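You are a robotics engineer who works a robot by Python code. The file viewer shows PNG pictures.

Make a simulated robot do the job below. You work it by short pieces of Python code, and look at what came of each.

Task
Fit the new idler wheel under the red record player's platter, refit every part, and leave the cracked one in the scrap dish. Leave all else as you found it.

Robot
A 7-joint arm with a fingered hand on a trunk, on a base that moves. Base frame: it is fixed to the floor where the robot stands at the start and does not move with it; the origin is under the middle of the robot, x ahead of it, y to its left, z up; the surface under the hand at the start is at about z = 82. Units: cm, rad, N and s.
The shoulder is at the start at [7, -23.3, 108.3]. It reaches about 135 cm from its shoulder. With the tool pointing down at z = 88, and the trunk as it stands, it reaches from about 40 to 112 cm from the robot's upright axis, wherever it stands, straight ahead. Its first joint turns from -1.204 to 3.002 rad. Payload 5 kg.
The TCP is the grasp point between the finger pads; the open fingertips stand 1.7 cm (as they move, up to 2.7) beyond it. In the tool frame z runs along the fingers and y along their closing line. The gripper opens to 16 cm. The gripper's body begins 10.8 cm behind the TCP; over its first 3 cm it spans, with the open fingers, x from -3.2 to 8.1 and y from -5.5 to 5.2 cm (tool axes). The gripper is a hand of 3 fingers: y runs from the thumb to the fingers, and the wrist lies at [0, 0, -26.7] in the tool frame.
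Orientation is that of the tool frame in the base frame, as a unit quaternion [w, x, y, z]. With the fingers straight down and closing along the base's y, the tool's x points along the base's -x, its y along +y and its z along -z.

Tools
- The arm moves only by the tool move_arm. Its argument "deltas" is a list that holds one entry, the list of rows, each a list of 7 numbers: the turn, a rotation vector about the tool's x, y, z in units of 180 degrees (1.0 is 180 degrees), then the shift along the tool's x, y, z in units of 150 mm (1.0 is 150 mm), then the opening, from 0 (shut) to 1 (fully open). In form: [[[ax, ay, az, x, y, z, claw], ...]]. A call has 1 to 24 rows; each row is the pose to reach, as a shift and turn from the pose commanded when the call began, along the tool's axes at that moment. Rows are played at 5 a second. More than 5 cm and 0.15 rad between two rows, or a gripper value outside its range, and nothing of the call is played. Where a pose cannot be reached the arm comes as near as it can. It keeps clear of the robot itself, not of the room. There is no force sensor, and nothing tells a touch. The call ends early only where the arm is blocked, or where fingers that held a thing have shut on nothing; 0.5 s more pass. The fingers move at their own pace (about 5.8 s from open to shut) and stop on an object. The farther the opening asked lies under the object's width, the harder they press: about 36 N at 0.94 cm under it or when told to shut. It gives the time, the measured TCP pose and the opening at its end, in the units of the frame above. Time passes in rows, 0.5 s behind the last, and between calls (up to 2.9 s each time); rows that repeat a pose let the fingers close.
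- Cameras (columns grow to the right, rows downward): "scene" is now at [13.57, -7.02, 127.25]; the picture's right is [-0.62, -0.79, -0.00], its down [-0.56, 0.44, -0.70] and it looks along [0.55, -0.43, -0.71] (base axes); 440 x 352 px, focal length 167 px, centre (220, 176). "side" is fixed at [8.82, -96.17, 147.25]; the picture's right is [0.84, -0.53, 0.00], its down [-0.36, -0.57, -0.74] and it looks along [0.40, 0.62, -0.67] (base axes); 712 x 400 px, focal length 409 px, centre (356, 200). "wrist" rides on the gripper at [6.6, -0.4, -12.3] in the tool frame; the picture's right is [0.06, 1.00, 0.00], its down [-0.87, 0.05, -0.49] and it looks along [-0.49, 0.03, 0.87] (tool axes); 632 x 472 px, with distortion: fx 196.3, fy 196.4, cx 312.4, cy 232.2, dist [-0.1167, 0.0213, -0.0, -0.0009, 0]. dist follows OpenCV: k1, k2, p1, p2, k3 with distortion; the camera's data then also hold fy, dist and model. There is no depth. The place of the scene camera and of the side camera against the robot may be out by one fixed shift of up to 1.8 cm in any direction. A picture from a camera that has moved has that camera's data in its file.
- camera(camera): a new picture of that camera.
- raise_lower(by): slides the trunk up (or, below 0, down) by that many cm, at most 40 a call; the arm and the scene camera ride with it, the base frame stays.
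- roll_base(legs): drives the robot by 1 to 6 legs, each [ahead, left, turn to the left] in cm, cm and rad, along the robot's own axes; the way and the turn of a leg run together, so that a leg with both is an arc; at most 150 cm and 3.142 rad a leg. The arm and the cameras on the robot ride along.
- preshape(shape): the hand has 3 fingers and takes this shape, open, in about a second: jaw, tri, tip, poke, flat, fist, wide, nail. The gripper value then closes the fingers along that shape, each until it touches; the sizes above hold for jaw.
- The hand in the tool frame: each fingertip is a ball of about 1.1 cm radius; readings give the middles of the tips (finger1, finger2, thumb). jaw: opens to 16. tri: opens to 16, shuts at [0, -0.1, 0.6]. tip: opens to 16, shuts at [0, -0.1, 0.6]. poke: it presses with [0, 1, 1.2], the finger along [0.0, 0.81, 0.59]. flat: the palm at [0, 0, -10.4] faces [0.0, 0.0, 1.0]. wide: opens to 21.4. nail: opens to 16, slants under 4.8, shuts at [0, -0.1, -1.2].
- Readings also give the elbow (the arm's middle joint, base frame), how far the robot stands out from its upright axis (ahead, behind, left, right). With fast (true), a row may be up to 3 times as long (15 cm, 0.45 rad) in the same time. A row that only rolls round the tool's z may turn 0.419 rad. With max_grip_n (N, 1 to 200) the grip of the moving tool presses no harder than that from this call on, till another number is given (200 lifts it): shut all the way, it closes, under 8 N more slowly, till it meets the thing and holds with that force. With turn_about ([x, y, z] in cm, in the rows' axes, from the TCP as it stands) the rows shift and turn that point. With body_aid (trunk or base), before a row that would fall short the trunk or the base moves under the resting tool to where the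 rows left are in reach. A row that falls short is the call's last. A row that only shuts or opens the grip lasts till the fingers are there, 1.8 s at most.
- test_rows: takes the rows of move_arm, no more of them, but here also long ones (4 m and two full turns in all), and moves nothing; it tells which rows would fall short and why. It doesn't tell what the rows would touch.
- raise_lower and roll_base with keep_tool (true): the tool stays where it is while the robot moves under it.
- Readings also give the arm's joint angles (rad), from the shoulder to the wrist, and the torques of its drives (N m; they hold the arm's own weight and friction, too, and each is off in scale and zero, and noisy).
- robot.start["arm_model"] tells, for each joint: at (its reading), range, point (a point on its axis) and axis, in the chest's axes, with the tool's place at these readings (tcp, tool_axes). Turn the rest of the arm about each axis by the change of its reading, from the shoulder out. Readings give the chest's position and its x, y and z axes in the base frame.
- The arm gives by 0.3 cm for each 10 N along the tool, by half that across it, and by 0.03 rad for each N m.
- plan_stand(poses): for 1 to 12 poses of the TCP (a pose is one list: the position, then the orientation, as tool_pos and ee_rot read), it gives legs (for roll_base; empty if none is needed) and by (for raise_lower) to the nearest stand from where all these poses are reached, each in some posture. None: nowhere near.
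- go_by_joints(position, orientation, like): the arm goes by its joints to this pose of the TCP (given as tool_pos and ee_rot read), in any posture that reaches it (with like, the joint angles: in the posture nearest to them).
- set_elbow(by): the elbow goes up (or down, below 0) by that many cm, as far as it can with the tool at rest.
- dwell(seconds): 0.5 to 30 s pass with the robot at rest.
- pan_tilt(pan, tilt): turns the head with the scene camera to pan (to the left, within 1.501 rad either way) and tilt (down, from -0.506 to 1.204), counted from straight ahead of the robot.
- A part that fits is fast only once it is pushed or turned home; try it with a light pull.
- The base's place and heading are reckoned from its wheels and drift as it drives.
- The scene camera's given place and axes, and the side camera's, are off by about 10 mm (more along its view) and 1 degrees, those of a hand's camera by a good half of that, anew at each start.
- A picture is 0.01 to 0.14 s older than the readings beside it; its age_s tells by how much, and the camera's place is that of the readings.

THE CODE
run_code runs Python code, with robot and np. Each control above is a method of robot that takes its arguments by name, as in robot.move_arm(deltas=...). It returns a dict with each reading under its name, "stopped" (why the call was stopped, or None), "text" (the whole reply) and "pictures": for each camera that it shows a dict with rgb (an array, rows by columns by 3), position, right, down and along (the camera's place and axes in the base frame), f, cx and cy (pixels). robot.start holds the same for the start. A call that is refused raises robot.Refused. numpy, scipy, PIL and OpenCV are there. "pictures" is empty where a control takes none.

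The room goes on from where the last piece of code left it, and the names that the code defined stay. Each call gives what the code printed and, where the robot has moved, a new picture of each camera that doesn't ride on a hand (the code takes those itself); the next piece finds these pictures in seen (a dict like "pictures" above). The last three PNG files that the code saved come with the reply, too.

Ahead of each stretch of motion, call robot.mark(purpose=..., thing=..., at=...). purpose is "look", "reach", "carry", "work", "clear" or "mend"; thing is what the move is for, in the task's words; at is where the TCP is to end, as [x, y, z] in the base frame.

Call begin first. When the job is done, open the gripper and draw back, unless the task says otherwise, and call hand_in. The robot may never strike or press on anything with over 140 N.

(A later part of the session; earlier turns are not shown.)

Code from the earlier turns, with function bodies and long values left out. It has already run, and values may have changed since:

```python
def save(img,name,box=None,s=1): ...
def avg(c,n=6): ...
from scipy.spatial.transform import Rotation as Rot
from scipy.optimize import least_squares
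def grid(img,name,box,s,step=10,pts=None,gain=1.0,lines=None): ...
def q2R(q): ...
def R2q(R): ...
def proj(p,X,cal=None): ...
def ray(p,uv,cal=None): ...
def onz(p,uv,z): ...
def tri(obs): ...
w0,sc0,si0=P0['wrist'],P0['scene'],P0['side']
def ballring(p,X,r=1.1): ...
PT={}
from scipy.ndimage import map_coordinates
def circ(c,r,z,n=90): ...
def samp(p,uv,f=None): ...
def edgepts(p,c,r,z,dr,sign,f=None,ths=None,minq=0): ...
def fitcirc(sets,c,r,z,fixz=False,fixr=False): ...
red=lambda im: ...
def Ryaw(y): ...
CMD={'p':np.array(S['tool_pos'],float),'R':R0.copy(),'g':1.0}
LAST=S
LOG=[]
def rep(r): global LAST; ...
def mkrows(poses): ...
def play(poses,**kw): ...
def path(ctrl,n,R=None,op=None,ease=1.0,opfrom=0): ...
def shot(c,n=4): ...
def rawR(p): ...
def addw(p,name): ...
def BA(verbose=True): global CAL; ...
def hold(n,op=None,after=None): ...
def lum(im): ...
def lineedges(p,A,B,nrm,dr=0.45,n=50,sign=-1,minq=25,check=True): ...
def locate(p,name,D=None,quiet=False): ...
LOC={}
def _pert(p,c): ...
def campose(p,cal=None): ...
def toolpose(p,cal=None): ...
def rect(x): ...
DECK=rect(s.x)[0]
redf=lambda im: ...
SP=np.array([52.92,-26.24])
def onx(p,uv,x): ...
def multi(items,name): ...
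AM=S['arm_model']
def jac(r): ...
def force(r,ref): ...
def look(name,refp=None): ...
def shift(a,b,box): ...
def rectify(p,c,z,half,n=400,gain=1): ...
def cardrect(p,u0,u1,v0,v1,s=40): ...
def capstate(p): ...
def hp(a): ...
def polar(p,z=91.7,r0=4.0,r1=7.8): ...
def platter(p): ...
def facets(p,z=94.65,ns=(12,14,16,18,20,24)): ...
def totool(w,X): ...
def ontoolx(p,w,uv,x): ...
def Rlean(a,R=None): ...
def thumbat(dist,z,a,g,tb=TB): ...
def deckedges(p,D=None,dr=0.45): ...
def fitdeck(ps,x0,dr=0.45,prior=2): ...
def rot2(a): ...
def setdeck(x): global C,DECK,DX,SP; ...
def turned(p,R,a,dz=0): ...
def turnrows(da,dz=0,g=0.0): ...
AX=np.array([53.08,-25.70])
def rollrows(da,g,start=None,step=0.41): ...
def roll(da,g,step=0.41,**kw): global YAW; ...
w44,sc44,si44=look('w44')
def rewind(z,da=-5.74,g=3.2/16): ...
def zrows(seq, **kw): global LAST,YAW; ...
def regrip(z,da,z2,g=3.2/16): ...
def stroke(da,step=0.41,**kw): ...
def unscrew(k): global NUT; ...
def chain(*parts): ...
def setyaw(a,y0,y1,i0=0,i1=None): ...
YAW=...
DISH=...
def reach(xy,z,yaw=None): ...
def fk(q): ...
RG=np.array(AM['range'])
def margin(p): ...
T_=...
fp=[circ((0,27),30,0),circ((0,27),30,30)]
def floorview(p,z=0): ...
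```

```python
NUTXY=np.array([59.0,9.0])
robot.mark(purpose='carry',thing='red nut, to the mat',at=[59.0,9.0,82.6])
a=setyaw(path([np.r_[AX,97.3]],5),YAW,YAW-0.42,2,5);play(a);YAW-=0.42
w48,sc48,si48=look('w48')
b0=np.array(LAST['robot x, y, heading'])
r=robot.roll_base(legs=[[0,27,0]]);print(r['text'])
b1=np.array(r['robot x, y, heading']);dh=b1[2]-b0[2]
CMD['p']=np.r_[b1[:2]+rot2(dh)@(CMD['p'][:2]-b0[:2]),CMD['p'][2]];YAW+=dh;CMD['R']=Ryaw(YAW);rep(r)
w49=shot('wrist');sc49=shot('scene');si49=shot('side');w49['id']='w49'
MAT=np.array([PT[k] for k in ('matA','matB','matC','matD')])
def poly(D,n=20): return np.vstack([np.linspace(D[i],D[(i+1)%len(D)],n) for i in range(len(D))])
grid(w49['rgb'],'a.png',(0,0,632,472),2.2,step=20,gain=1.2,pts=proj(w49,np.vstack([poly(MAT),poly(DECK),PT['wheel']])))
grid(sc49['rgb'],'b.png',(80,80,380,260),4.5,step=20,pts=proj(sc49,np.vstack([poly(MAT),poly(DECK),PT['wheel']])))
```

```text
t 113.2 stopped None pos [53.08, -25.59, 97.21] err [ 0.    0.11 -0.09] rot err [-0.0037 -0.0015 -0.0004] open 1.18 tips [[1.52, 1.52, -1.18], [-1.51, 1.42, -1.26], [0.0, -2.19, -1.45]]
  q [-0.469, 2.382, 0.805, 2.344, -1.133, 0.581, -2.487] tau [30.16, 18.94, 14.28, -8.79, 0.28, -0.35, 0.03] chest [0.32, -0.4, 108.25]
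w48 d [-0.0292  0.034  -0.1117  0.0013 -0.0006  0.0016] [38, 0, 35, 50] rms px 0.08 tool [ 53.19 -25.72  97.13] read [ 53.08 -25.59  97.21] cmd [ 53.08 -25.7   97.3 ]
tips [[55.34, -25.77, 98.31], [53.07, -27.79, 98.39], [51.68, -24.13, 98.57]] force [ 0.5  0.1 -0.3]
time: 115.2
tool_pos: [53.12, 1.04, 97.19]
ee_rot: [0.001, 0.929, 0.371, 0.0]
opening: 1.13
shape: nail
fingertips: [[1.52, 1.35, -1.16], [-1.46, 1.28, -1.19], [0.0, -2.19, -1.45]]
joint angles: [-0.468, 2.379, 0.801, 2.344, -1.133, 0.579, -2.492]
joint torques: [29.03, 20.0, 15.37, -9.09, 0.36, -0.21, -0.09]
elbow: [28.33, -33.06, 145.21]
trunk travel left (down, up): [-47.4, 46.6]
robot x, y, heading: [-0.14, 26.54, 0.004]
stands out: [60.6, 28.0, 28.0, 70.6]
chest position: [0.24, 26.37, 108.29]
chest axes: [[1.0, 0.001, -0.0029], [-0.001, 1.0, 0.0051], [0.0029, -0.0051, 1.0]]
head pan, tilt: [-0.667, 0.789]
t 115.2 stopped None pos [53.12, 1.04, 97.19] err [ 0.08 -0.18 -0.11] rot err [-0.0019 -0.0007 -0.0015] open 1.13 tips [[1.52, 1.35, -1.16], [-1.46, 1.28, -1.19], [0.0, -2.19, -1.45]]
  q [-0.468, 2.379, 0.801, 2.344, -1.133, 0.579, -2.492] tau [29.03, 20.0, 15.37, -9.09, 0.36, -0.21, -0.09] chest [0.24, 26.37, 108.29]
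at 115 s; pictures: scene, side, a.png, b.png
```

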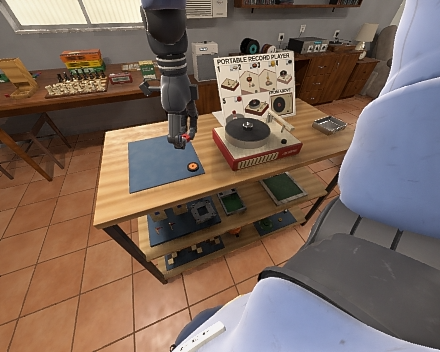

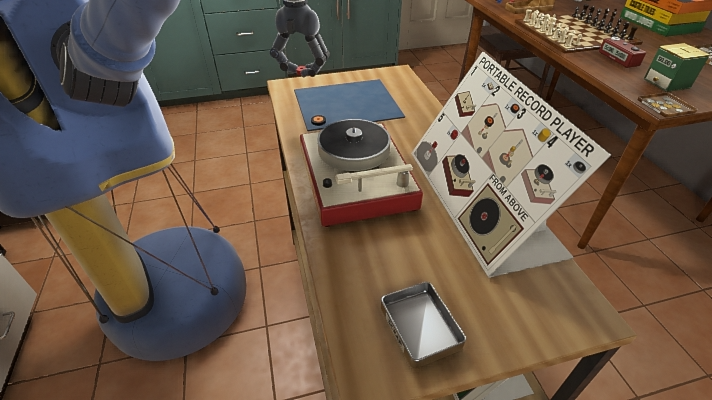

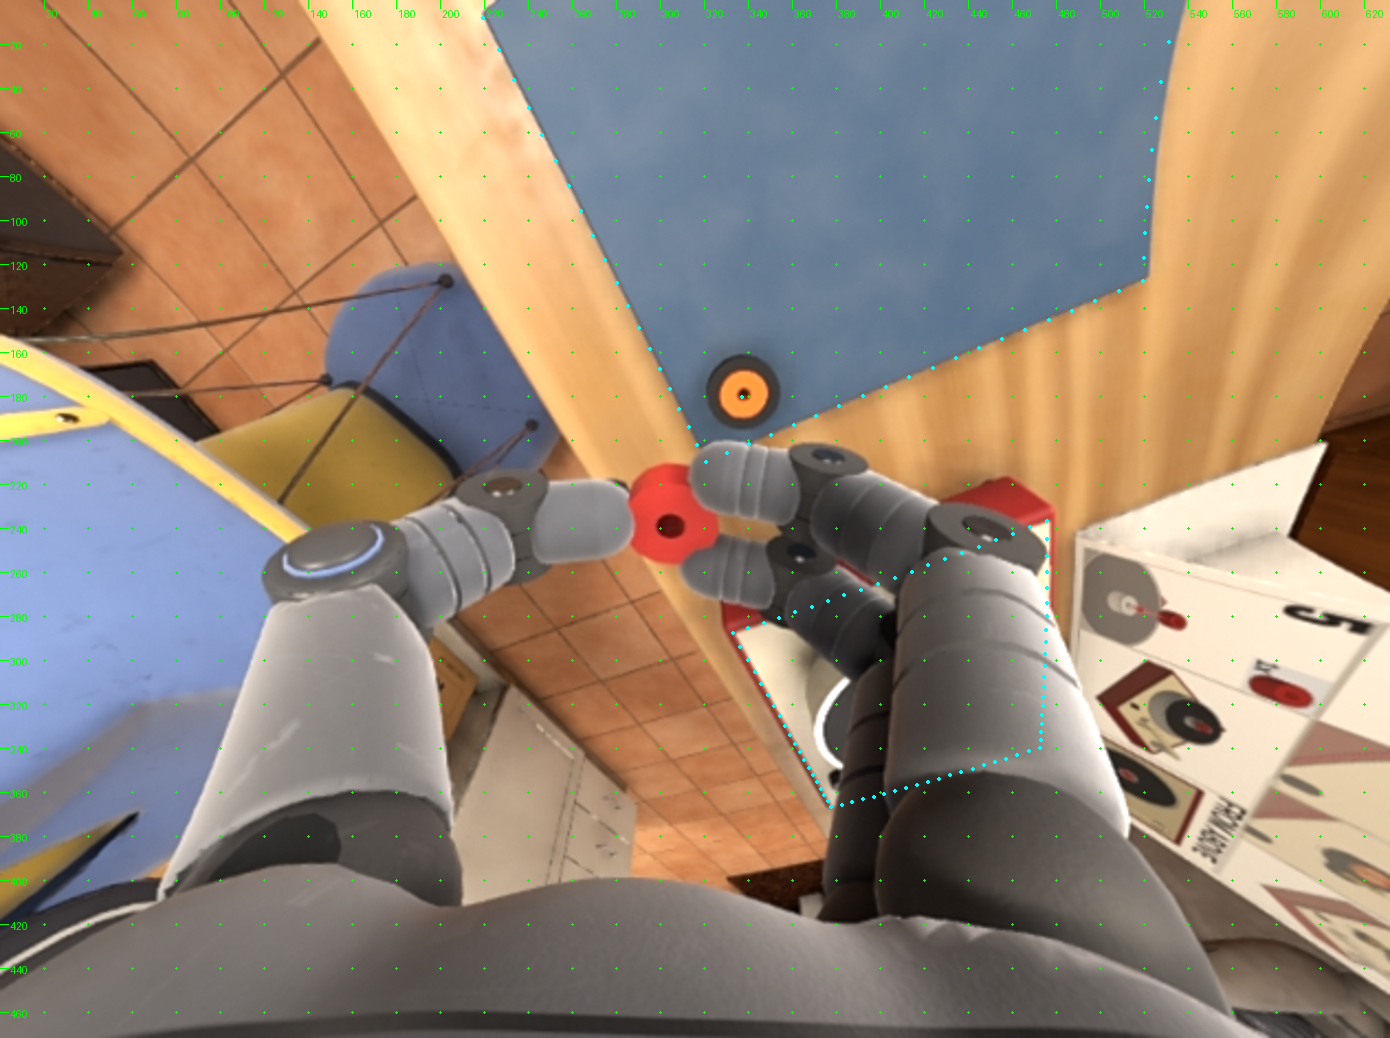

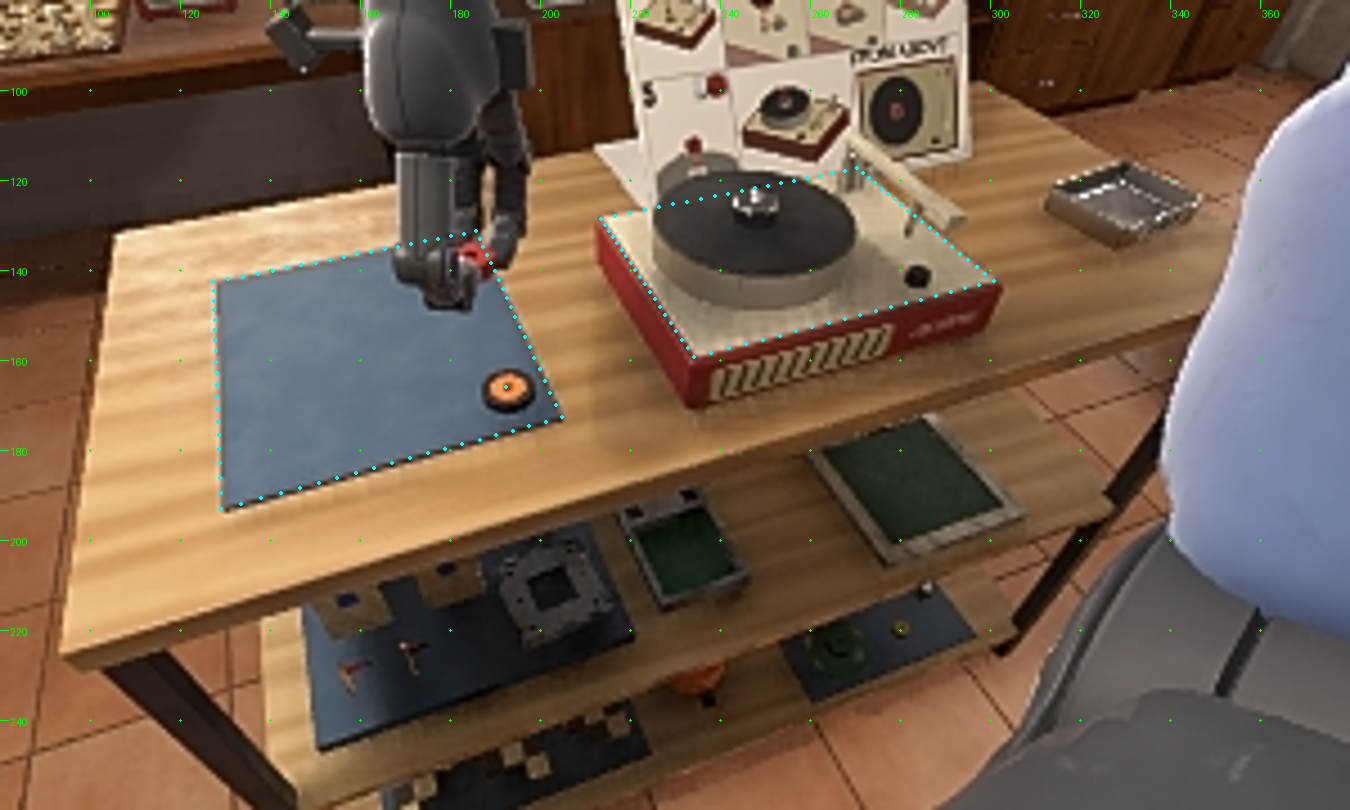

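```python
a=setyaw(path([np.r_[NUTXY,92],np.r_[NUTXY,82.65]],13),YAW,YAW-1.5,0,11)
t=robot.test_rows(deltas=[mkrows(a)])['text'];print(t)
if t.startswith('every'):
    play(a);YAW-=1.5
    w50=shot('wrist');sc50=shot('scene');si50=shot('side');w50['id']='w50'
    grid(w50['rgb'],'a.png',(0,0,632,472),2.2,step=20,gain=1.2,pts=proj(w50,np.vstack([poly(MAT),PT['wheel']])))
    multi([(p['rgb'],(265,195,350,275),9,dict(gain=1.2)) for p in (w48,w50)],'b.png')
```

```text
every row is in reach
fingertips at the last pose, as now bent (base frame): [[59.2, 6.9, 83.7], [57.1, 9.0, 83.7], [60.5, 10.6, 83.9]]
t 118.2 stopped None pos [59.13, 8.84, 82.49] err [ 0.13 -0.16 -0.16] rot err [ 0.0011 -0.0026  0.0002] open 1.13 tips [[1.52, 1.35, -1.16], [-1.46, 1.28, -1.19], [0.0, -2.19, -1.45]]
  q [-0.862, 2.512, 0.902, 2.264, -1.061, 0.295, -0.881] tau [42.06, 8.81, 15.71, -4.79, 0.29, -0.33, -0.09] chest [0.3, 26.39, 108.24]
at 118 s; pictures: scene, side, a.png, b.png
```

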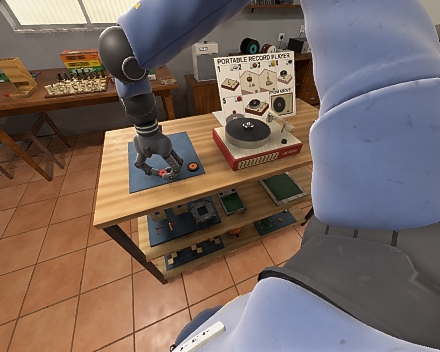

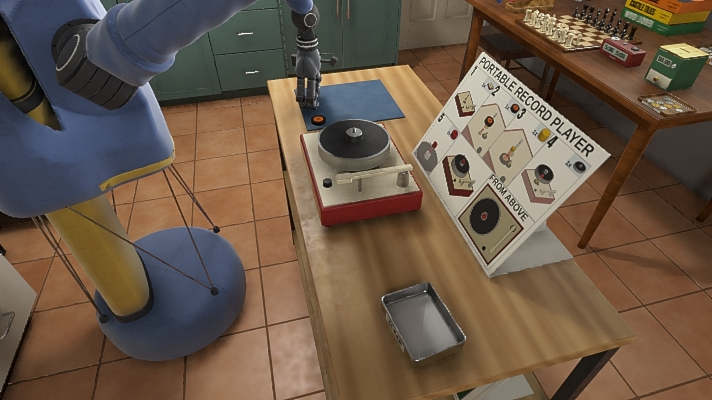

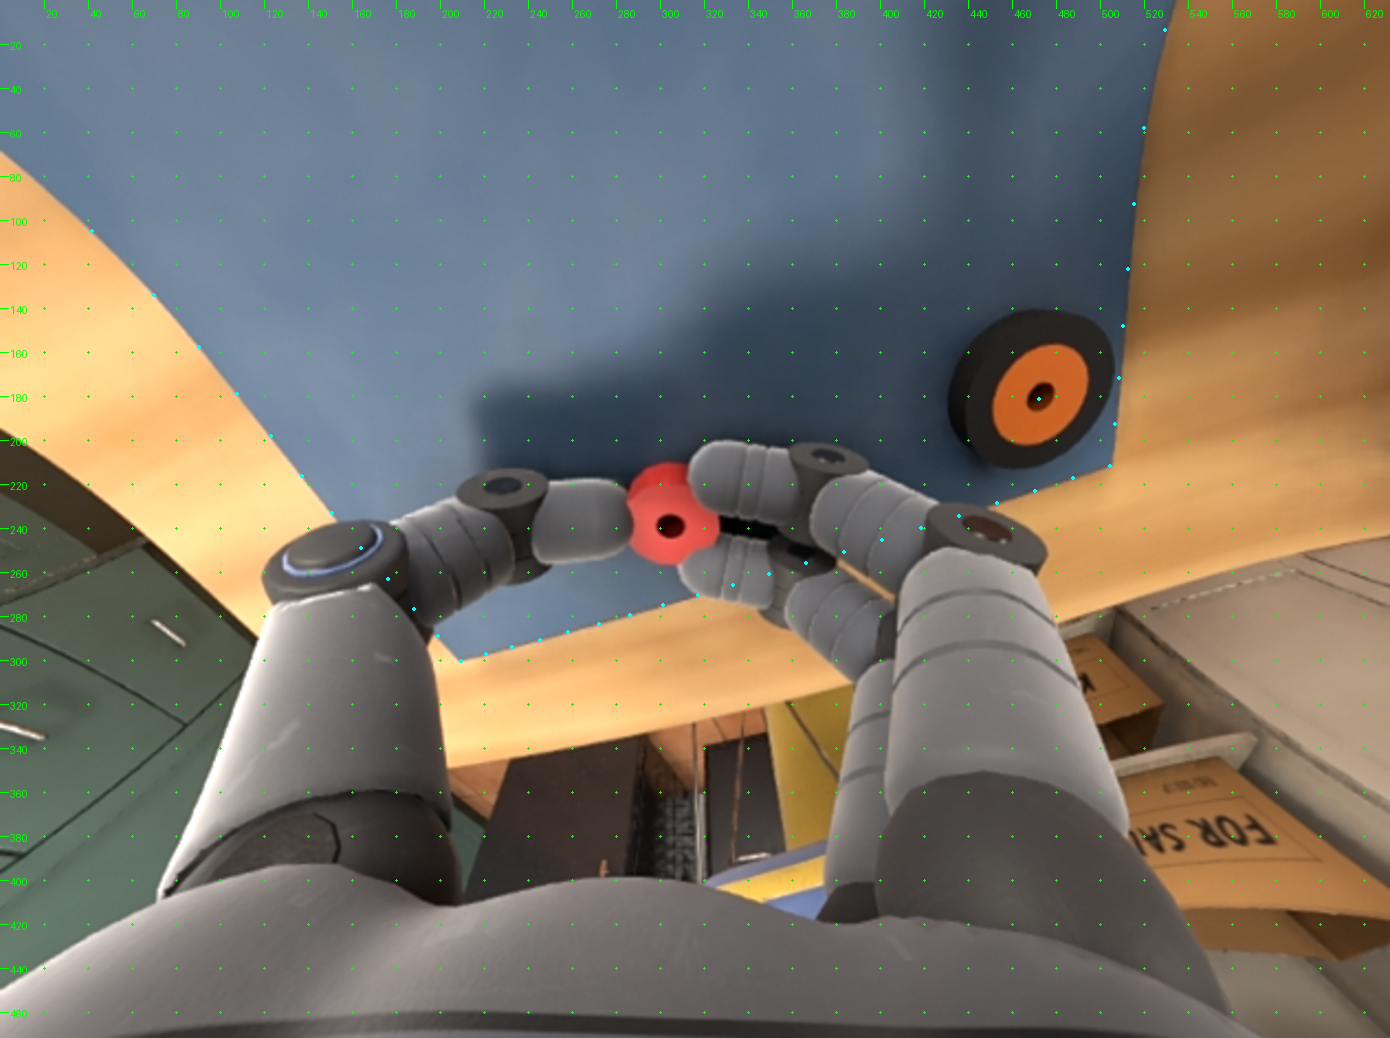

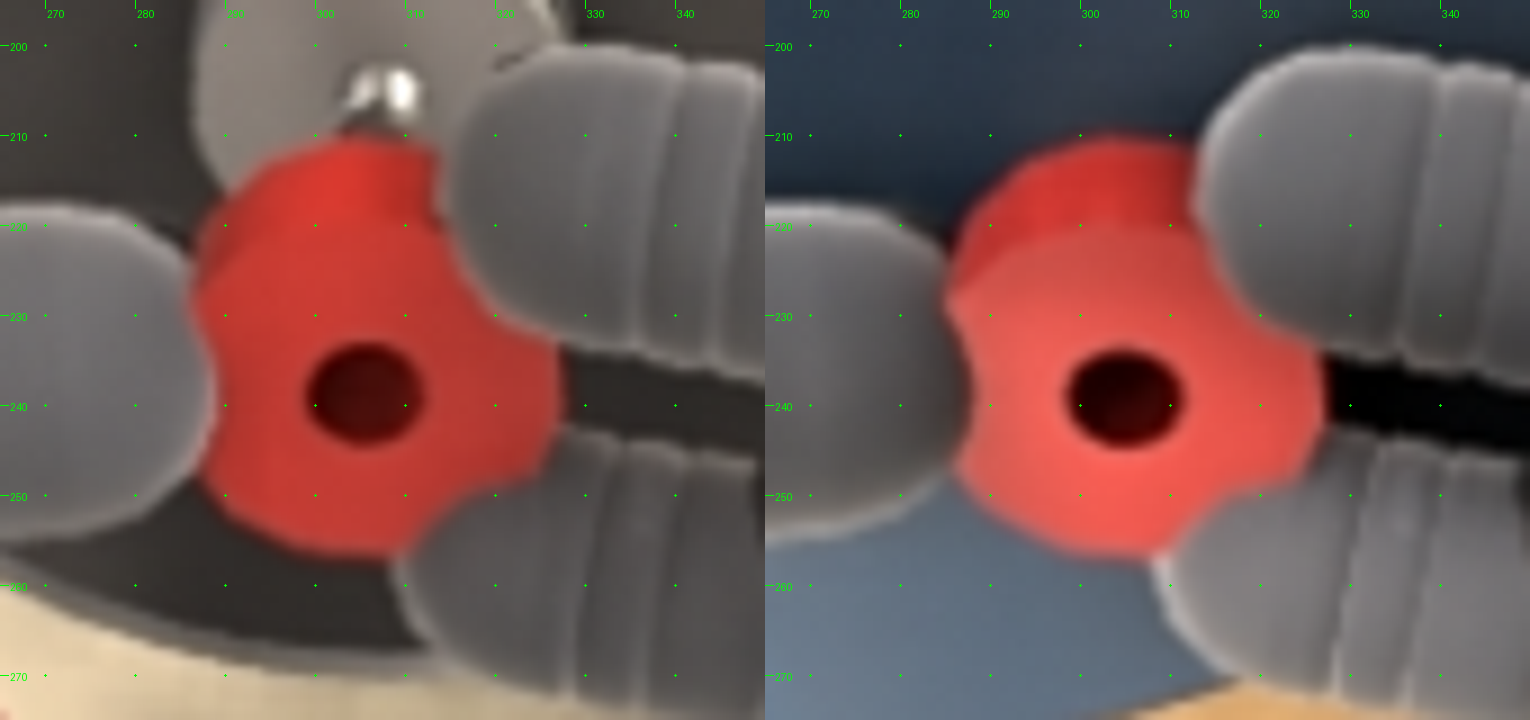

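```python
r50=LAST
p=np.r_[NUTXY,82.48]
robot.mark(purpose='clear',thing='red nut, on the mat',at=p.tolist())
play([(p,CMD['R'],0.0),(p,CMD['R'],4.4/16)]);print(force(LAST,[r50]))
w51=shot('wrist');w51['id']='w51'
for n_,p_ in (('w49',w49),('w50',w50),('w51',w51)):
    LOC[n_]=np.zeros(6);LOC[n_][:3]=(p_['tcp']+p_['cmd']+[0.08,-0.12,-0.12]+toolpose(p_)[0])/3-toolpose(p_)[0];print(n_,toolpose(p_)[0].round(2))
sets=[(p_,edgepts(p_,PT['wheel'],1.4,83.75,0.4,-1,redf,minq=20)) for p_ in (w49,w50,w51)]
W_,e=fitcirc(sets,PT['wheel'],1.4,83.75);print('orange',W_,e)
print('hole',fitcirc([(w50,edgepts(w50,W_,.4,W_[3],0.2,1,redf,minq=20))],W_,.4,W_[3],fixz=True))
L=[circ(W_,2.2,W_[3]),circ(W_,2.2,82.6),circ(W_,W_[2],W_[3])]
grid(w51['rgb'],'a.png',(220,120,530,310),4.5,step=20,gain=1.6,lines=[proj(w51,l) for l in L])
```

```text
t 119.9 stopped None pos [59.06, 8.9, 82.31] err [ 0.06 -0.1  -0.17] rot err [ 0.003  -0.0033  0.0002] open 3.69 tips [[1.5, 2.56, -1.49], [-1.45, 2.59, -1.43], [0.01, -2.66, -1.48]]
  q [-0.864, 2.512, 0.901, 2.265, -1.059, 0.29, -0.881] tau [41.76, 10.56, 15.32, -4.82, 0.23, -0.24, -0.16] chest [0.3, 26.4, 108.23]
[-0.2 -0.  -0.6]
w49 [53.16  1.05 97.18]
w50 [59.11  8.84 82.5 ]
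w51 [59.08  8.9  82.38]
orange [55.911 -1.5    1.403 83.84 ] 0.101
hole (array([55.912, -1.517,  0.398, 83.84 ]), 0.052)
at 120 s; pictures: scene, side, a.png
```

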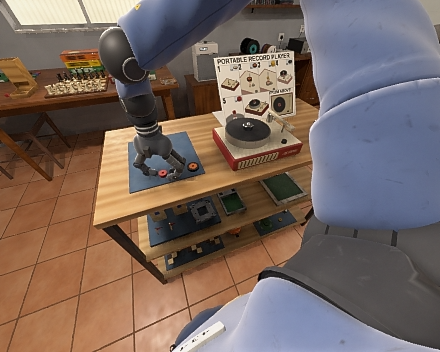

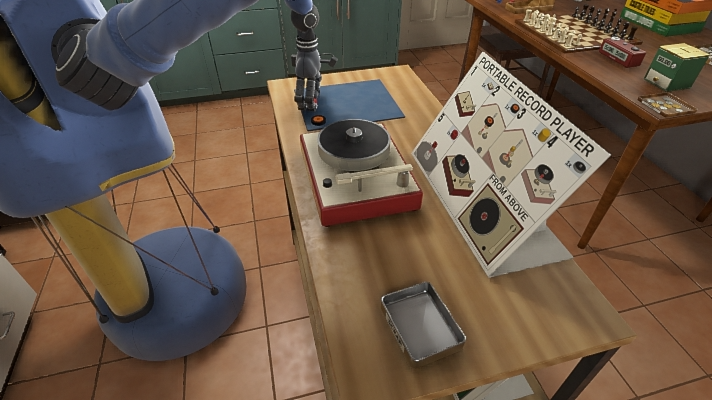

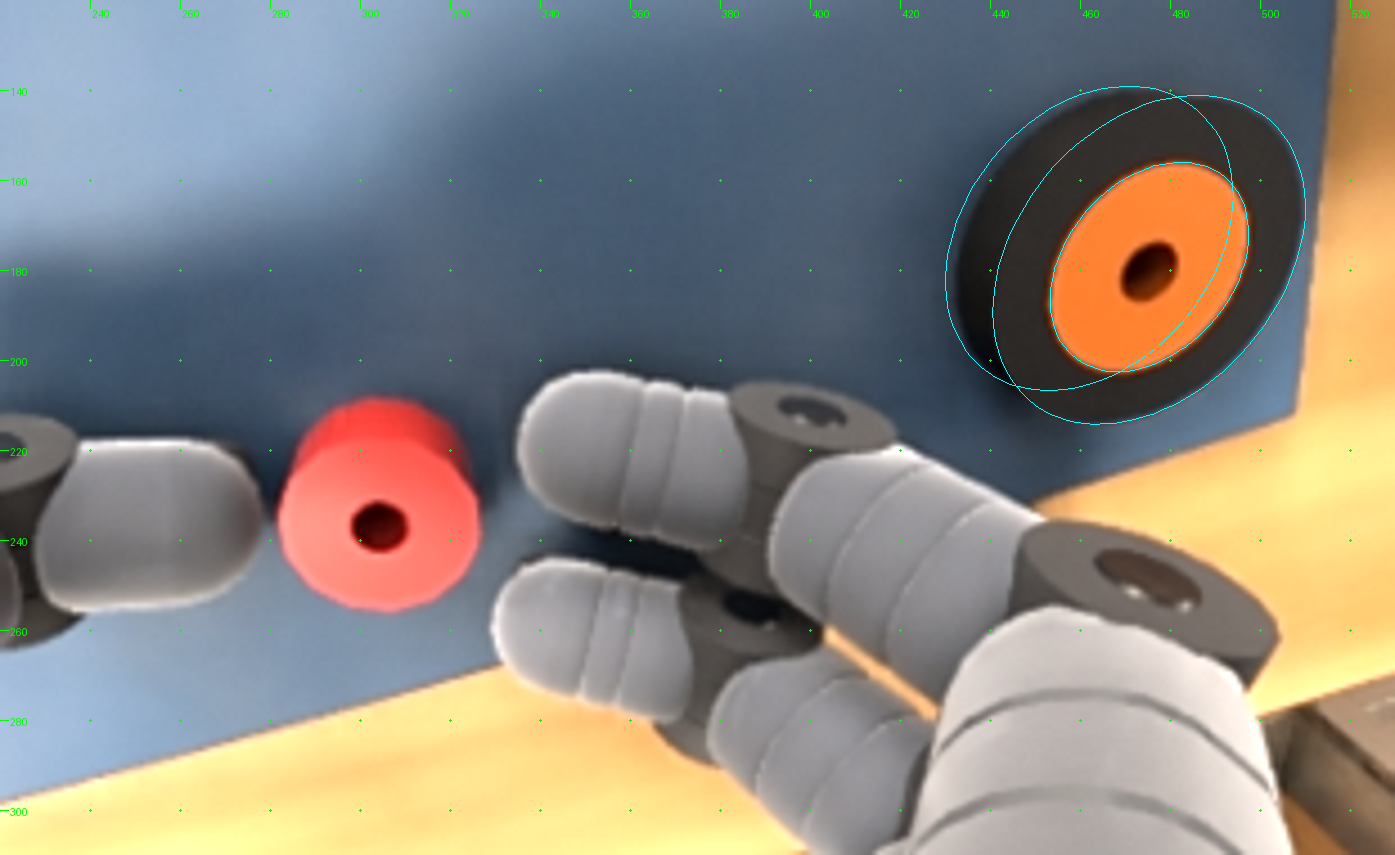

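```python
w=shot('wrist');si=shot('side');sc=shot('scene')
save(w['rgb'],'w.png',s=1.6);save(si['rgb'],'si.png',s=1.8);save(sc['rgb'],'sc.png',s=2.4)
```

```text
at 120 s; pictures: w.png, si.png, sc.png
```

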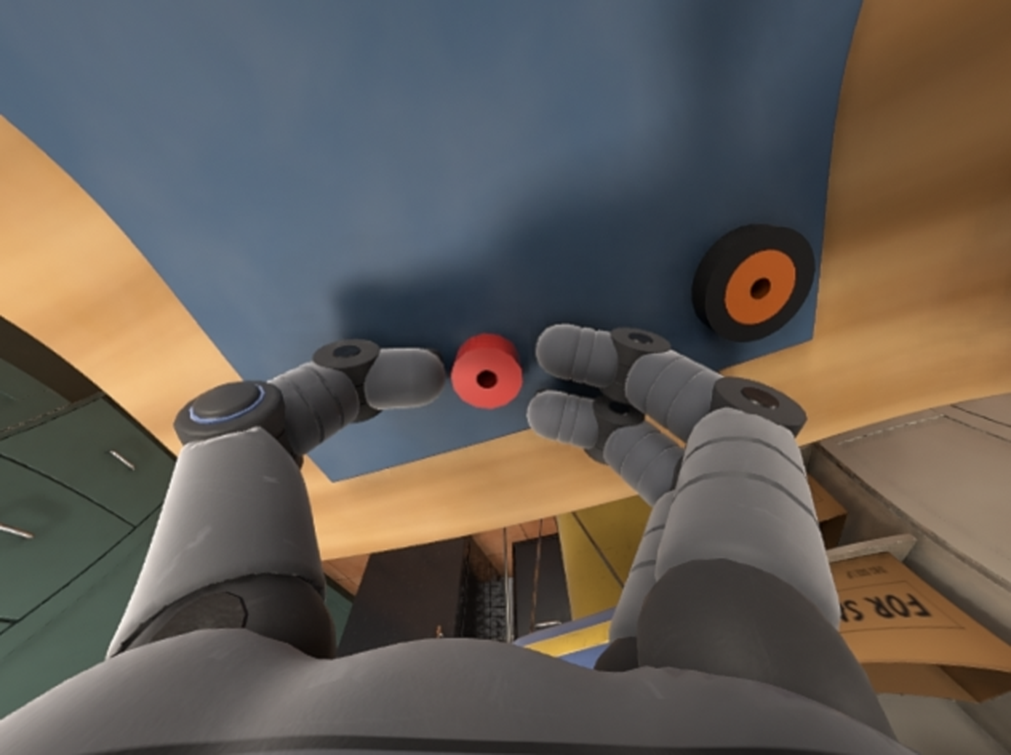

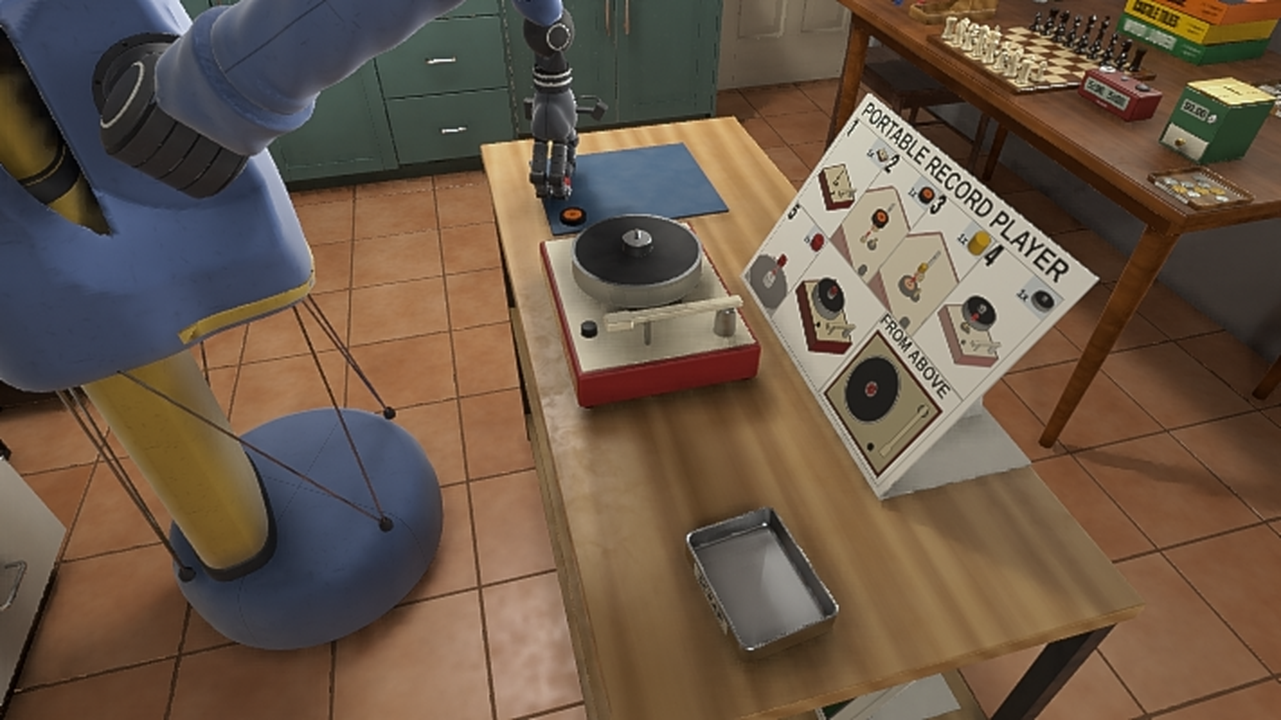

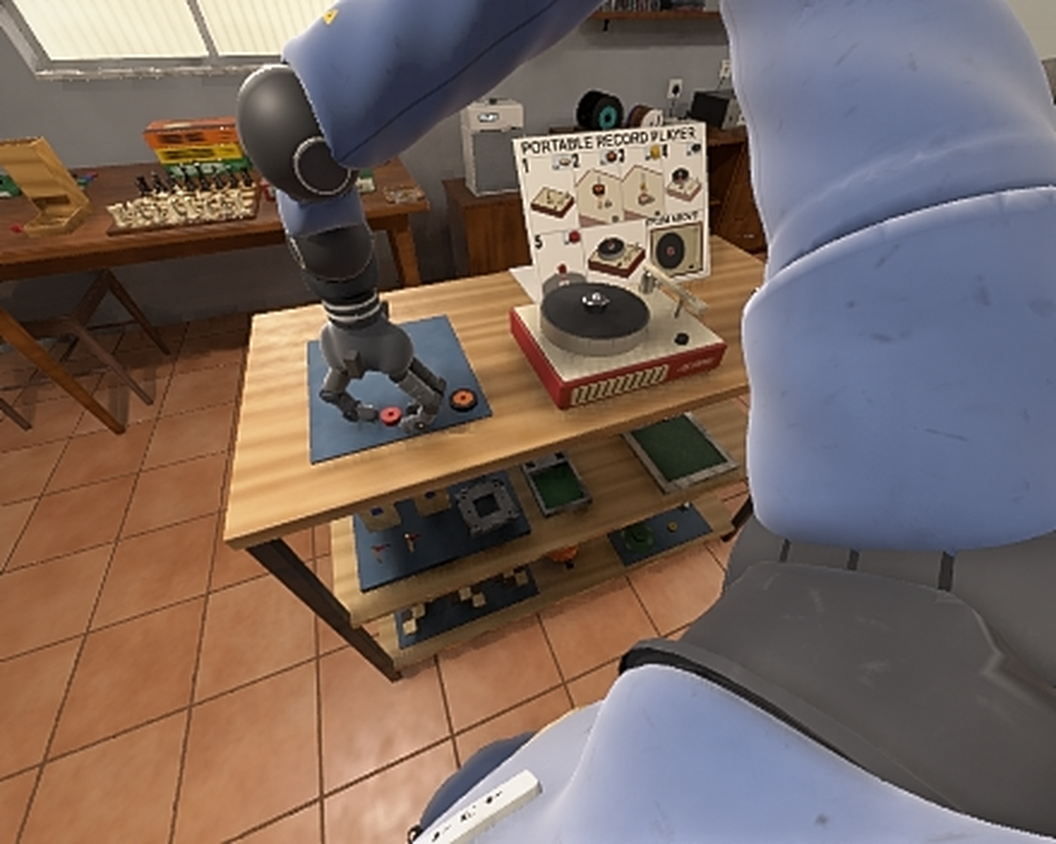

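```python
seenk=set()
for p,r in LOG:
    k=(r['shape'],round(r['opening'],1))
    if k in seenk: continue
    seenk.add(k)
    print(r['time'],r['shape'],r['opening'],r['fingertips'],p.round(2))
print(RG)
```

```text
3.8 jaw 4.95 [[1.52, 3.54, 0.72], [-1.53, 3.5, 0.7], [-0.02, -3.72, 0.53]] [ 52.95 -26.3   98.5 ]
6.5 jaw 1.94 [[1.5, 2.03, 0.59], [-1.54, 2.04, 0.6], [0.0, -1.89, 0.41]] [ 52.97 -26.5   94.8 ]
8.2 jaw 0.27 [[1.58, 1.0, 0.61], [-1.51, 1.01, 0.58], [0.01, -1.17, 0.33]] [ 52.97 -26.5   98.  ]
10.3 jaw 3.28 [[1.52, 2.71, 0.64], [-1.57, 2.55, 0.59], [-0.07, -2.77, 0.39]] [ 53.   -26.48  94.6 ]
12.4 jaw 1.68 [[1.54, 1.81, 0.57], [-1.53, 1.86, 0.62], [-0.02, -1.96, 0.4]] [ 53.02 -26.38  95.45]
14.9 jaw 1.77 [[1.51, 1.87, 0.69], [-1.49, 1.56, 0.48], [-0.02, -1.96, 0.4]] [ 53.03 -26.4   94.58]
16.1 jaw 1.33 [[1.5, 1.25, 0.45], [-1.51, 1.41, 0.49], [-0.05, -1.05, -0.03]] [ 53.  -26.4  96.2]
19.5 jaw 1.62 [[1.46, 1.96, 0.65], [-1.58, 1.87, 0.72], [0.02, -1.9, 0.39]] [ 53.02 -26.4   94.7 ]
20.8 jaw 1.54 [[1.51, 1.43, 0.62], [-1.53, 2.03, 0.7], [0.02, -1.9, 0.39]] [ 53.09 -26.38  94.9 ]
22.8 jaw 0.75 [[1.39, 0.67, 0.19], [-1.45, 0.62, 0.3], [-0.01, 0.39, -0.59]] [ 52.68 -26.45  96.4 ]
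23.7 jaw 3.24 [[1.52, 2.69, 0.67], [-1.53, 2.78, 0.75], [0.05, -2.88, 0.47]] [ 53.  -26.4  96.8]
24.6 nail 15.98 [[1.54, 8.92, 0.72], [-1.48, 8.96, 0.7], [-0.02, -9.08, 0.61]] [ 53.  -26.4  96.8]
27.6 nail 3.51 [[1.53, 2.79, -1.16], [-1.53, 2.81, -1.2], [-0.03, -3.02, -1.25]] [ 53.  -26.4  96.8]
29.3 nail 2.45 [[1.48, 2.19, -1.31], [-1.48, 2.29, -1.15], [0.04, -2.44, -1.29]] [ 53.   -26.35  93.2 ]
31.1 nail 1.64 [[1.48, 1.91, -1.24], [-1.49, 1.81, -1.22], [0.03, -2.0, -1.39]] [ 53.05 -26.33  93.  ]
31.8 nail 1.33 [[1.5, 1.94, -1.19], [-1.52, 1.84, -1.07], [0.07, -1.9, -1.33]] [ 53.05 -26.35  94.15]
32.4 nail 1.01 [[1.51, 1.74, -1.08], [-1.54, 1.71, -0.96], [0.06, -1.92, -1.16]] [ 53.08 -26.35  95.1 ]
33.2 nail 0.03 [[1.58, 0.8, -1.14], [-1.49, 0.68, -1.16], [-0.11, -0.78, -1.41]] [ 53.08 -26.35  96.  ]
34.3 nail 3.8 [[1.61, 3.06, -1.14], [-1.51, 3.02, -1.22], [0.05, -3.17, -1.23]] [ 52.92 -26.15  97.8 ]
35.2 wide 21.31 [[1.5, 11.7, -1.17], [-1.44, 11.7, -1.09], [0.07, -11.79, -1.5]] [ 52.92 -26.15  97.8 ]
37.2 wide 19.32 [[1.52, 10.56, -0.35], [-1.52, 10.65, -0.44], [0.02, -10.86, -0.52]] [ 53.   -26.15  90.2 ]
38.5 wide 17.89 [[1.53, 9.49, 0.28], [-1.56, 9.54, 0.29], [-0.12, -9.88, 0.11]] [ 52.87 -26.19  90.  ]
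39.5 wide 16.65 [[1.53, 9.49, 0.28], [-1.48, 9.52, 0.34], [0.02, -9.6, 0.14]] [ 52.87 -26.19  91.3 ]
42.9 wide 17.53 [[1.54, 9.62, 0.29], [-1.43, 9.63, 0.2], [0.03, -9.64, 0.12]] [ 52.85 -26.19  89.9 ]
43.6 wide 17.24 [[1.54, 9.62, 0.29], [-1.43, 9.56, 0.28], [0.04, -9.73, 0.2]] [ 52.87 -26.22  90.8 ]
48.1 wide 17.11 [[1.46, 9.5, 0.3], [-1.43, 9.56, 0.28], [0.0, -9.78, 0.05]] [ 52.88 -26.15  89.7 ]
48.9 wide 16.87 [[1.5, 9.3, 0.41], [-1.48, 9.4, 0.37], [0.02, -9.7, 0.21]] [ 52.9 -26.2  91.3]
51.1 wide 19.01 [[1.53, 10.47, -0.28], [-1.44, 10.49, -0.3], [-0.05, -10.73, -0.52]] [ 52.95 -26.3   95.2 ]
57.5 nail 2.57 [[1.48, 2.32, -1.11], [-1.51, 2.45, -1.22], [-0.01, -2.49, -1.38]] [ 52.91 -26.    93.31]
59.4 nail 1.46 [[1.54, 1.72, -1.15], [-1.58, 1.74, -1.19], [0.0, -2.11, -1.41]] [ 52.91 -26.05  93.16]
63.9 nail 1.37 [[1.47, 1.59, -1.31], [-1.5, 1.48, -1.32], [0.0, -2.05, -1.39]] [ 52.92 -26.33  92.9 ]
64.4 nail 1.09 [[1.49, 1.66, -1.16], [-1.5, 1.56, -1.03], [0.01, -1.97, -1.28]] [ 52.95 -26.33  93.95]
65.7 nail 0.93 [[1.45, 1.73, -0.93], [-1.55, 1.6, -1.03], [0.08, -1.92, -1.46]] [ 52.95 -26.33  94.65]
69.3 nail 2.83 [[1.43, 2.58, -1.19], [-1.47, 2.62, -1.22], [0.02, -2.52, -1.28]] [ 53.05 -26.    93.2 ]
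81.1 nail 1.25 [[1.55, 1.53, -1.16], [-1.52, 1.47, -1.15], [-0.02, -2.02, -1.48]] [ 52.91 -25.64  93.24]
82.1 nail 2.91 [[1.55, 2.76, -1.2], [-1.49, 2.57, -1.14], [0.05, -2.94, -1.3]] [ 53.08 -25.7   93.15]
85.7 nail 3.3 [[1.55, 2.76, -1.2], [-1.58, 2.64, -1.19], [-0.02, -2.83, -1.39]] [ 53.08 -25.7   93.15]
92.8 nail 3.89 [[1.56, 2.44, -1.23], [-1.58, 2.38, -1.21], [0.0, -3.03, -1.31]] [ 53.08 -25.7   93.25]
96.6 nail 3.23 [[1.48, 2.67, -1.22], [-1.56, 2.68, -1.26], [-0.02, -2.83, -1.31]] [ 53.08 -25.7   93.25]
119.9 nail 3.69 [[1.5, 2.56, -1.49], [-1.45, 2.59, -1.43], [0.01, -2.66, -1.48]] [59.    9.   82.48]
[[-1.15192  2.96706]
 [-0.40143  2.56563]
 [-2.56563  2.56563]
 [ 0.03491  2.51327]
 [-1.46608  1.46608]
 [-2.00713  2.00713]
 [-3.00197  3.00197]]
at 120 s; pictures: none, as the robot has not moved
```

```python
print(w['tips'])
for P in ([75,4,85.6],[74,3,85.6],[39.25,-70,84],[47,-28,88.5],[63,-3.5,82.5],[55.9,-1.5,82.5]):
    print(P,margin(np.array(P,float)))
T=[(np.array([59,9,97.]),Ryaw(2.0),.3),(np.array([53,-25.7,98.]),Ryaw(.4),.3),(np.array([53,-25.7,91.7]),Ryaw(.4),.3),(np.array([53,-25.7,101]),Ryaw(.4),.3),(np.array([75,4,99]),Ryaw(.4),.3),(np.array([75,4,85.5]),Ryaw(.4),.3)]
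print(robot.test_rows(deltas=[mkrows(T)])['text'])
grid(si['rgb'],'a.png',(310,110,400,180),10,step=0)
grid(sc['rgb'],'b.png',(215,105,280,155),14,step=0)
```

```text
[[ 1.5   2.56 -1.49]
 [-1.45  2.59 -1.43]
 [ 0.01 -2.66 -1.48]]
[75, 4, 85.6] (-0.53, 2)
[74, 3, 85.6] (-0.53, 2)
[39.25, -70, 84] (-0.49, 5)
[47, -28, 88.5] (-0.49, 5)
[63, -3.5, 82.5] (-0.5, 2)
[55.9, -1.5, 82.5] (-0.5, 2)
every row is in reach
fingertips at the last pose, as now bent (base frame): [[72.5, 6.1, 86.7], [75.3, 7.2, 86.7], [76.3, 1.1, 86.8]]
at 120 s; pictures: scene, side, a.png, b.png
```

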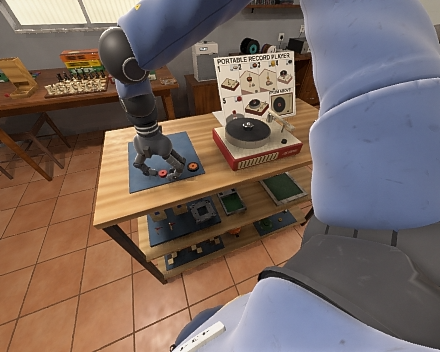

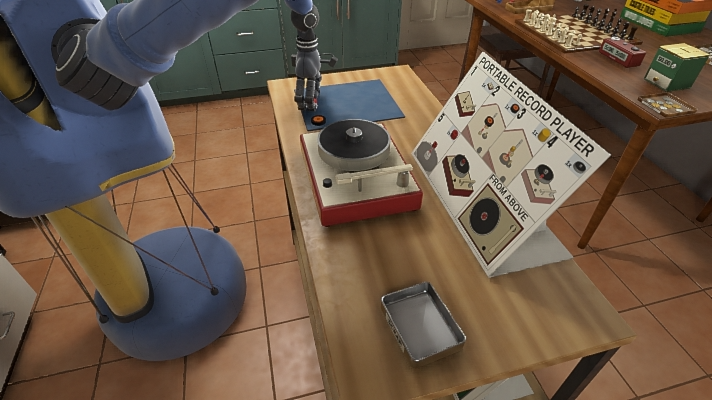

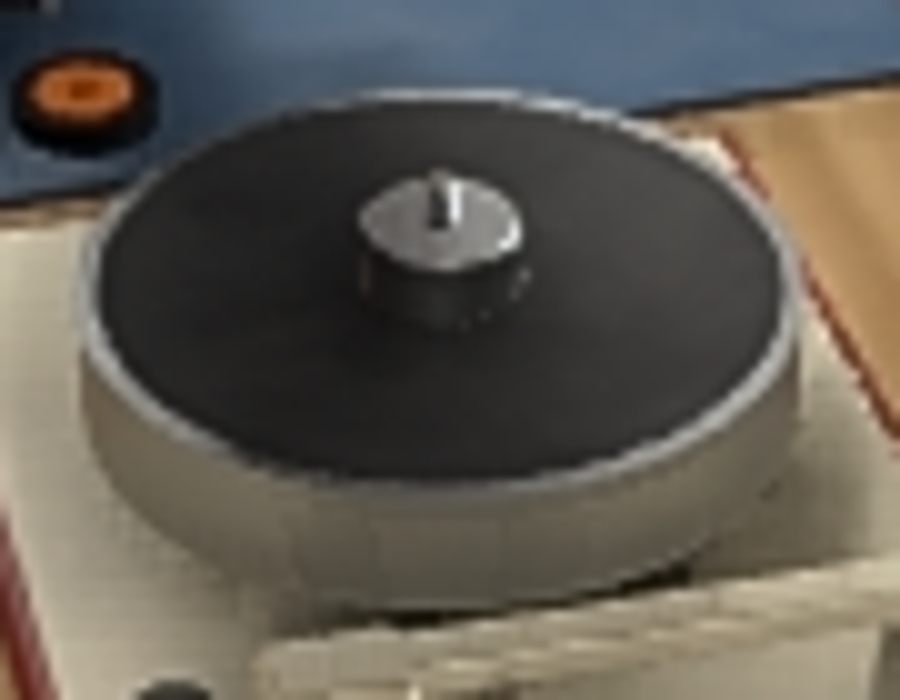

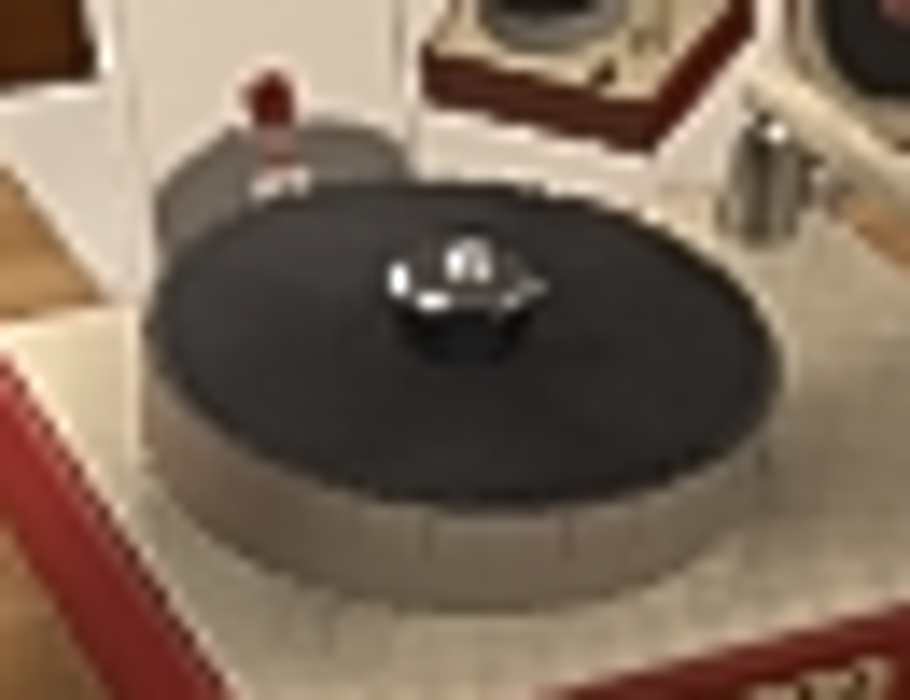

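```python
robot.mark(purpose="reach",thing="platter",at=[53.05,-25.65,91.9])
a=path([(59,9,101),(53.05,-25.65,105),(53.05,-25.65,96)],19,op=4.8,ease=0.8,opfrom=2)
a=setyaw(a,YAW,0.4,2,18)
print(np.array([x[0] for x in a]).round(1).tolist())
r=play(a);YAW=0.4
ref=[r]
w,sc,si=look('h1')
grid(w['rgb'],'a.png',(0,0,632,472),2,step=0,lines=[proj(w,circ(SP,1.9,93.27))])
```

```text
[[59.0, 9.0, 83.3], [59.0, 8.8, 84.6], [58.9, 8.5, 86.4], [58.8, 7.7, 88.4], [58.5, 6.3, 90.7], [58.2, 4.5, 92.8], [57.8, 2.1, 94.8], [57.4, -0.6, 96.6], [56.8, -3.6, 98.0], [56.3, -6.8, 99.1], [55.7, -10.0, 99.9], [55.2, -13.2, 100.4], [54.7, -16.2, 100.6], [54.2, -19.1, 100.5], [53.7, -21.6, 100.0], [53.4, -23.6, 99.1], [53.2, -25.0, 98.0], [53.1, -25.6, 96.8], [53.0, -25.6, 96.0]]
t 124.5 stopped None pos [53.06, -25.67, 95.97] err [ 0.01 -0.02 -0.03] rot err [-0.0016 -0.0024 -0.0056] open 4.82 tips [[1.48, 3.41, -1.23], [-1.6, 3.34, -1.22], [-0.05, -3.55, -1.29]]
  q [-0.073, 2.208, 0.145, 2.164, -1.22, 0.534, 0.368] tau [21.76, 35.62, 15.44, -8.44, 0.14, -0.44, -0.05] chest [0.28, 26.27, 108.35]
h1 d [ 0.0702  0.1688 -0.0312  0.001  -0.0001 -0.0001] [37, 0, 22, 18] rms px 0.13 tool [ 53.03 -25.62  95.91] read [ 53.06 -25.67  95.97] cmd [ 53.05 -25.65  96.  ]
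tips [[50.34, -23.04, 97.13], [53.21, -21.92, 97.12], [54.44, -28.87, 97.21]] force [0. 0. 0.]
at 124 s; pictures: scene, side, a.png
```

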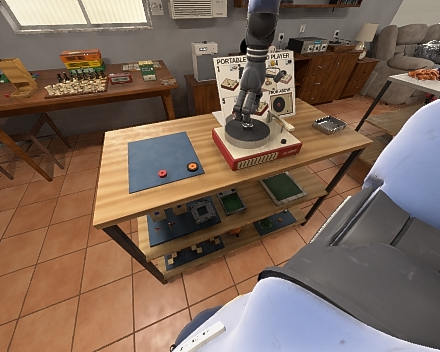

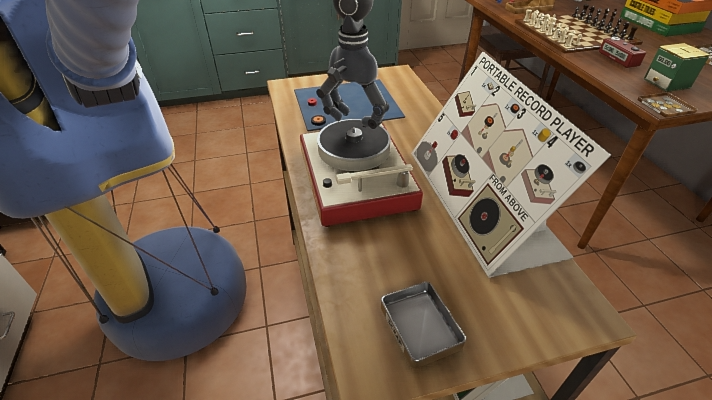

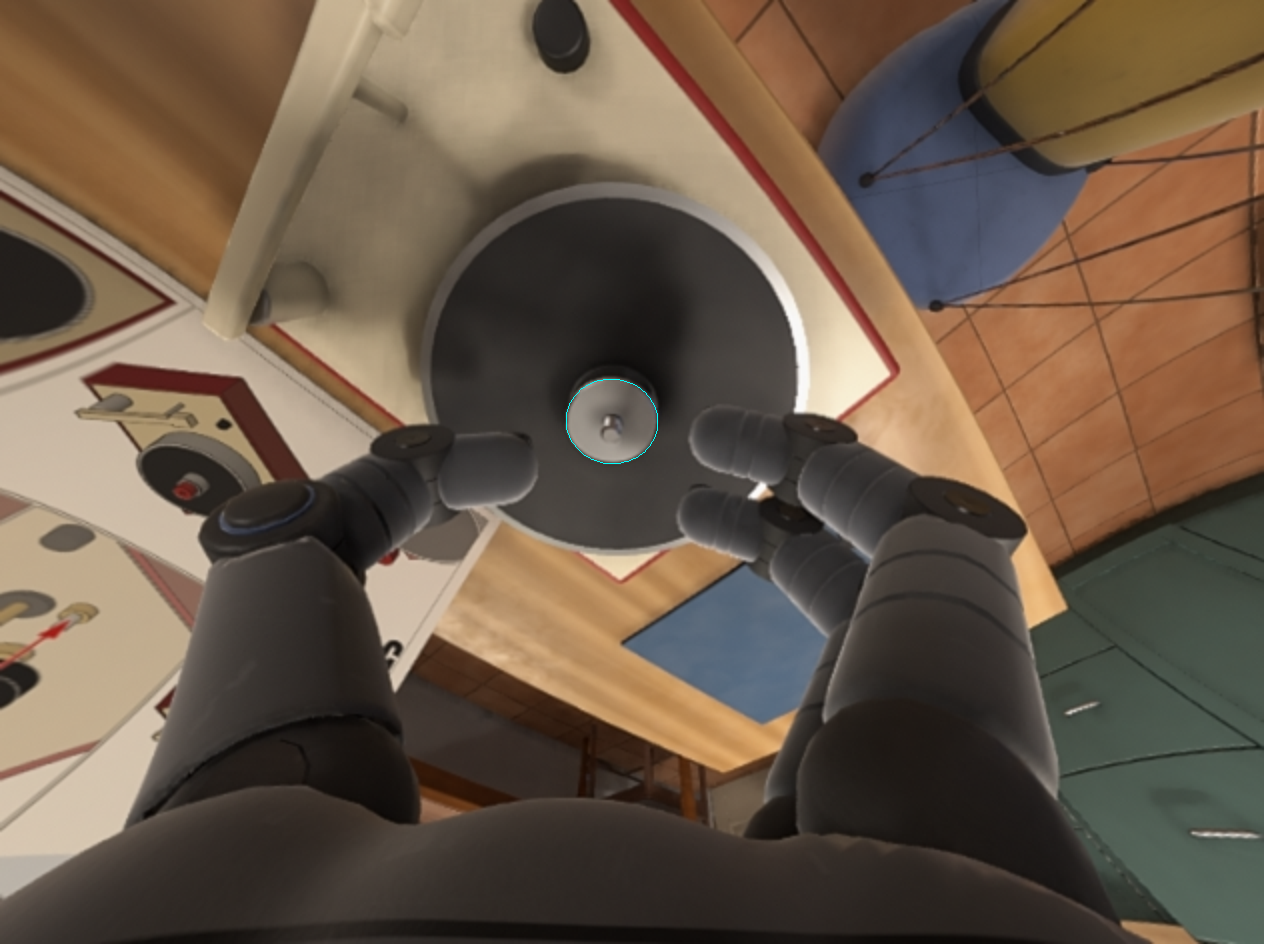

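```python
grid(w['rgb'],'b.png',(270,170,342,242),12,step=0,gain=1.4)
a=path([(53.12,-25.79,94.5),(53.12,-25.79,91.74)],5)
a+=hold(1,after=a)+hold(2,op=0,after=a)
r=play(a,max_grip_n=200)
w,sc,si=look('h2')
platter(w)
grid(w['rgb'],'a.png',(150,100,480,380),3.5,step=0,gain=1.3)
```

```text
t 127.3 stopped None pos [53.09, -25.86, 91.75] err [-0.03 -0.07  0.01] rot err [ 0.0039  0.0008 -0.0032] open 2.69 tips [[1.48, 2.31, -1.13], [-1.48, 2.41, -1.08], [0.03, -2.58, -1.43]]
  q [-0.119, 2.169, 0.124, 2.185, -1.187, 0.463, 0.386] tau [21.62, 36.85, 16.15, -7.33, 0.05, -0.52, -0.04] chest [0.28, 26.26, 108.35]
h2 d [-0.0094  0.2105  0.0297  0.0011  0.0001  0.001 ] [32, 0, 17, 13] rms px 0.08 tool [ 53.06 -25.8   91.66] read [ 53.09 -25.86  91.75] cmd [ 53.12 -25.79  91.74]
tips [[50.8, -24.24, 92.8], [53.49, -23.0, 92.75], [54.03, -28.19, 93.09]] force [-0.2 -0.1  0.1]
platter h2 [ 53.0668 -25.7395  91.6934  -0.0061   0.0121] 0.0067
at 127 s; pictures: scene, side, b.png, a.png
```

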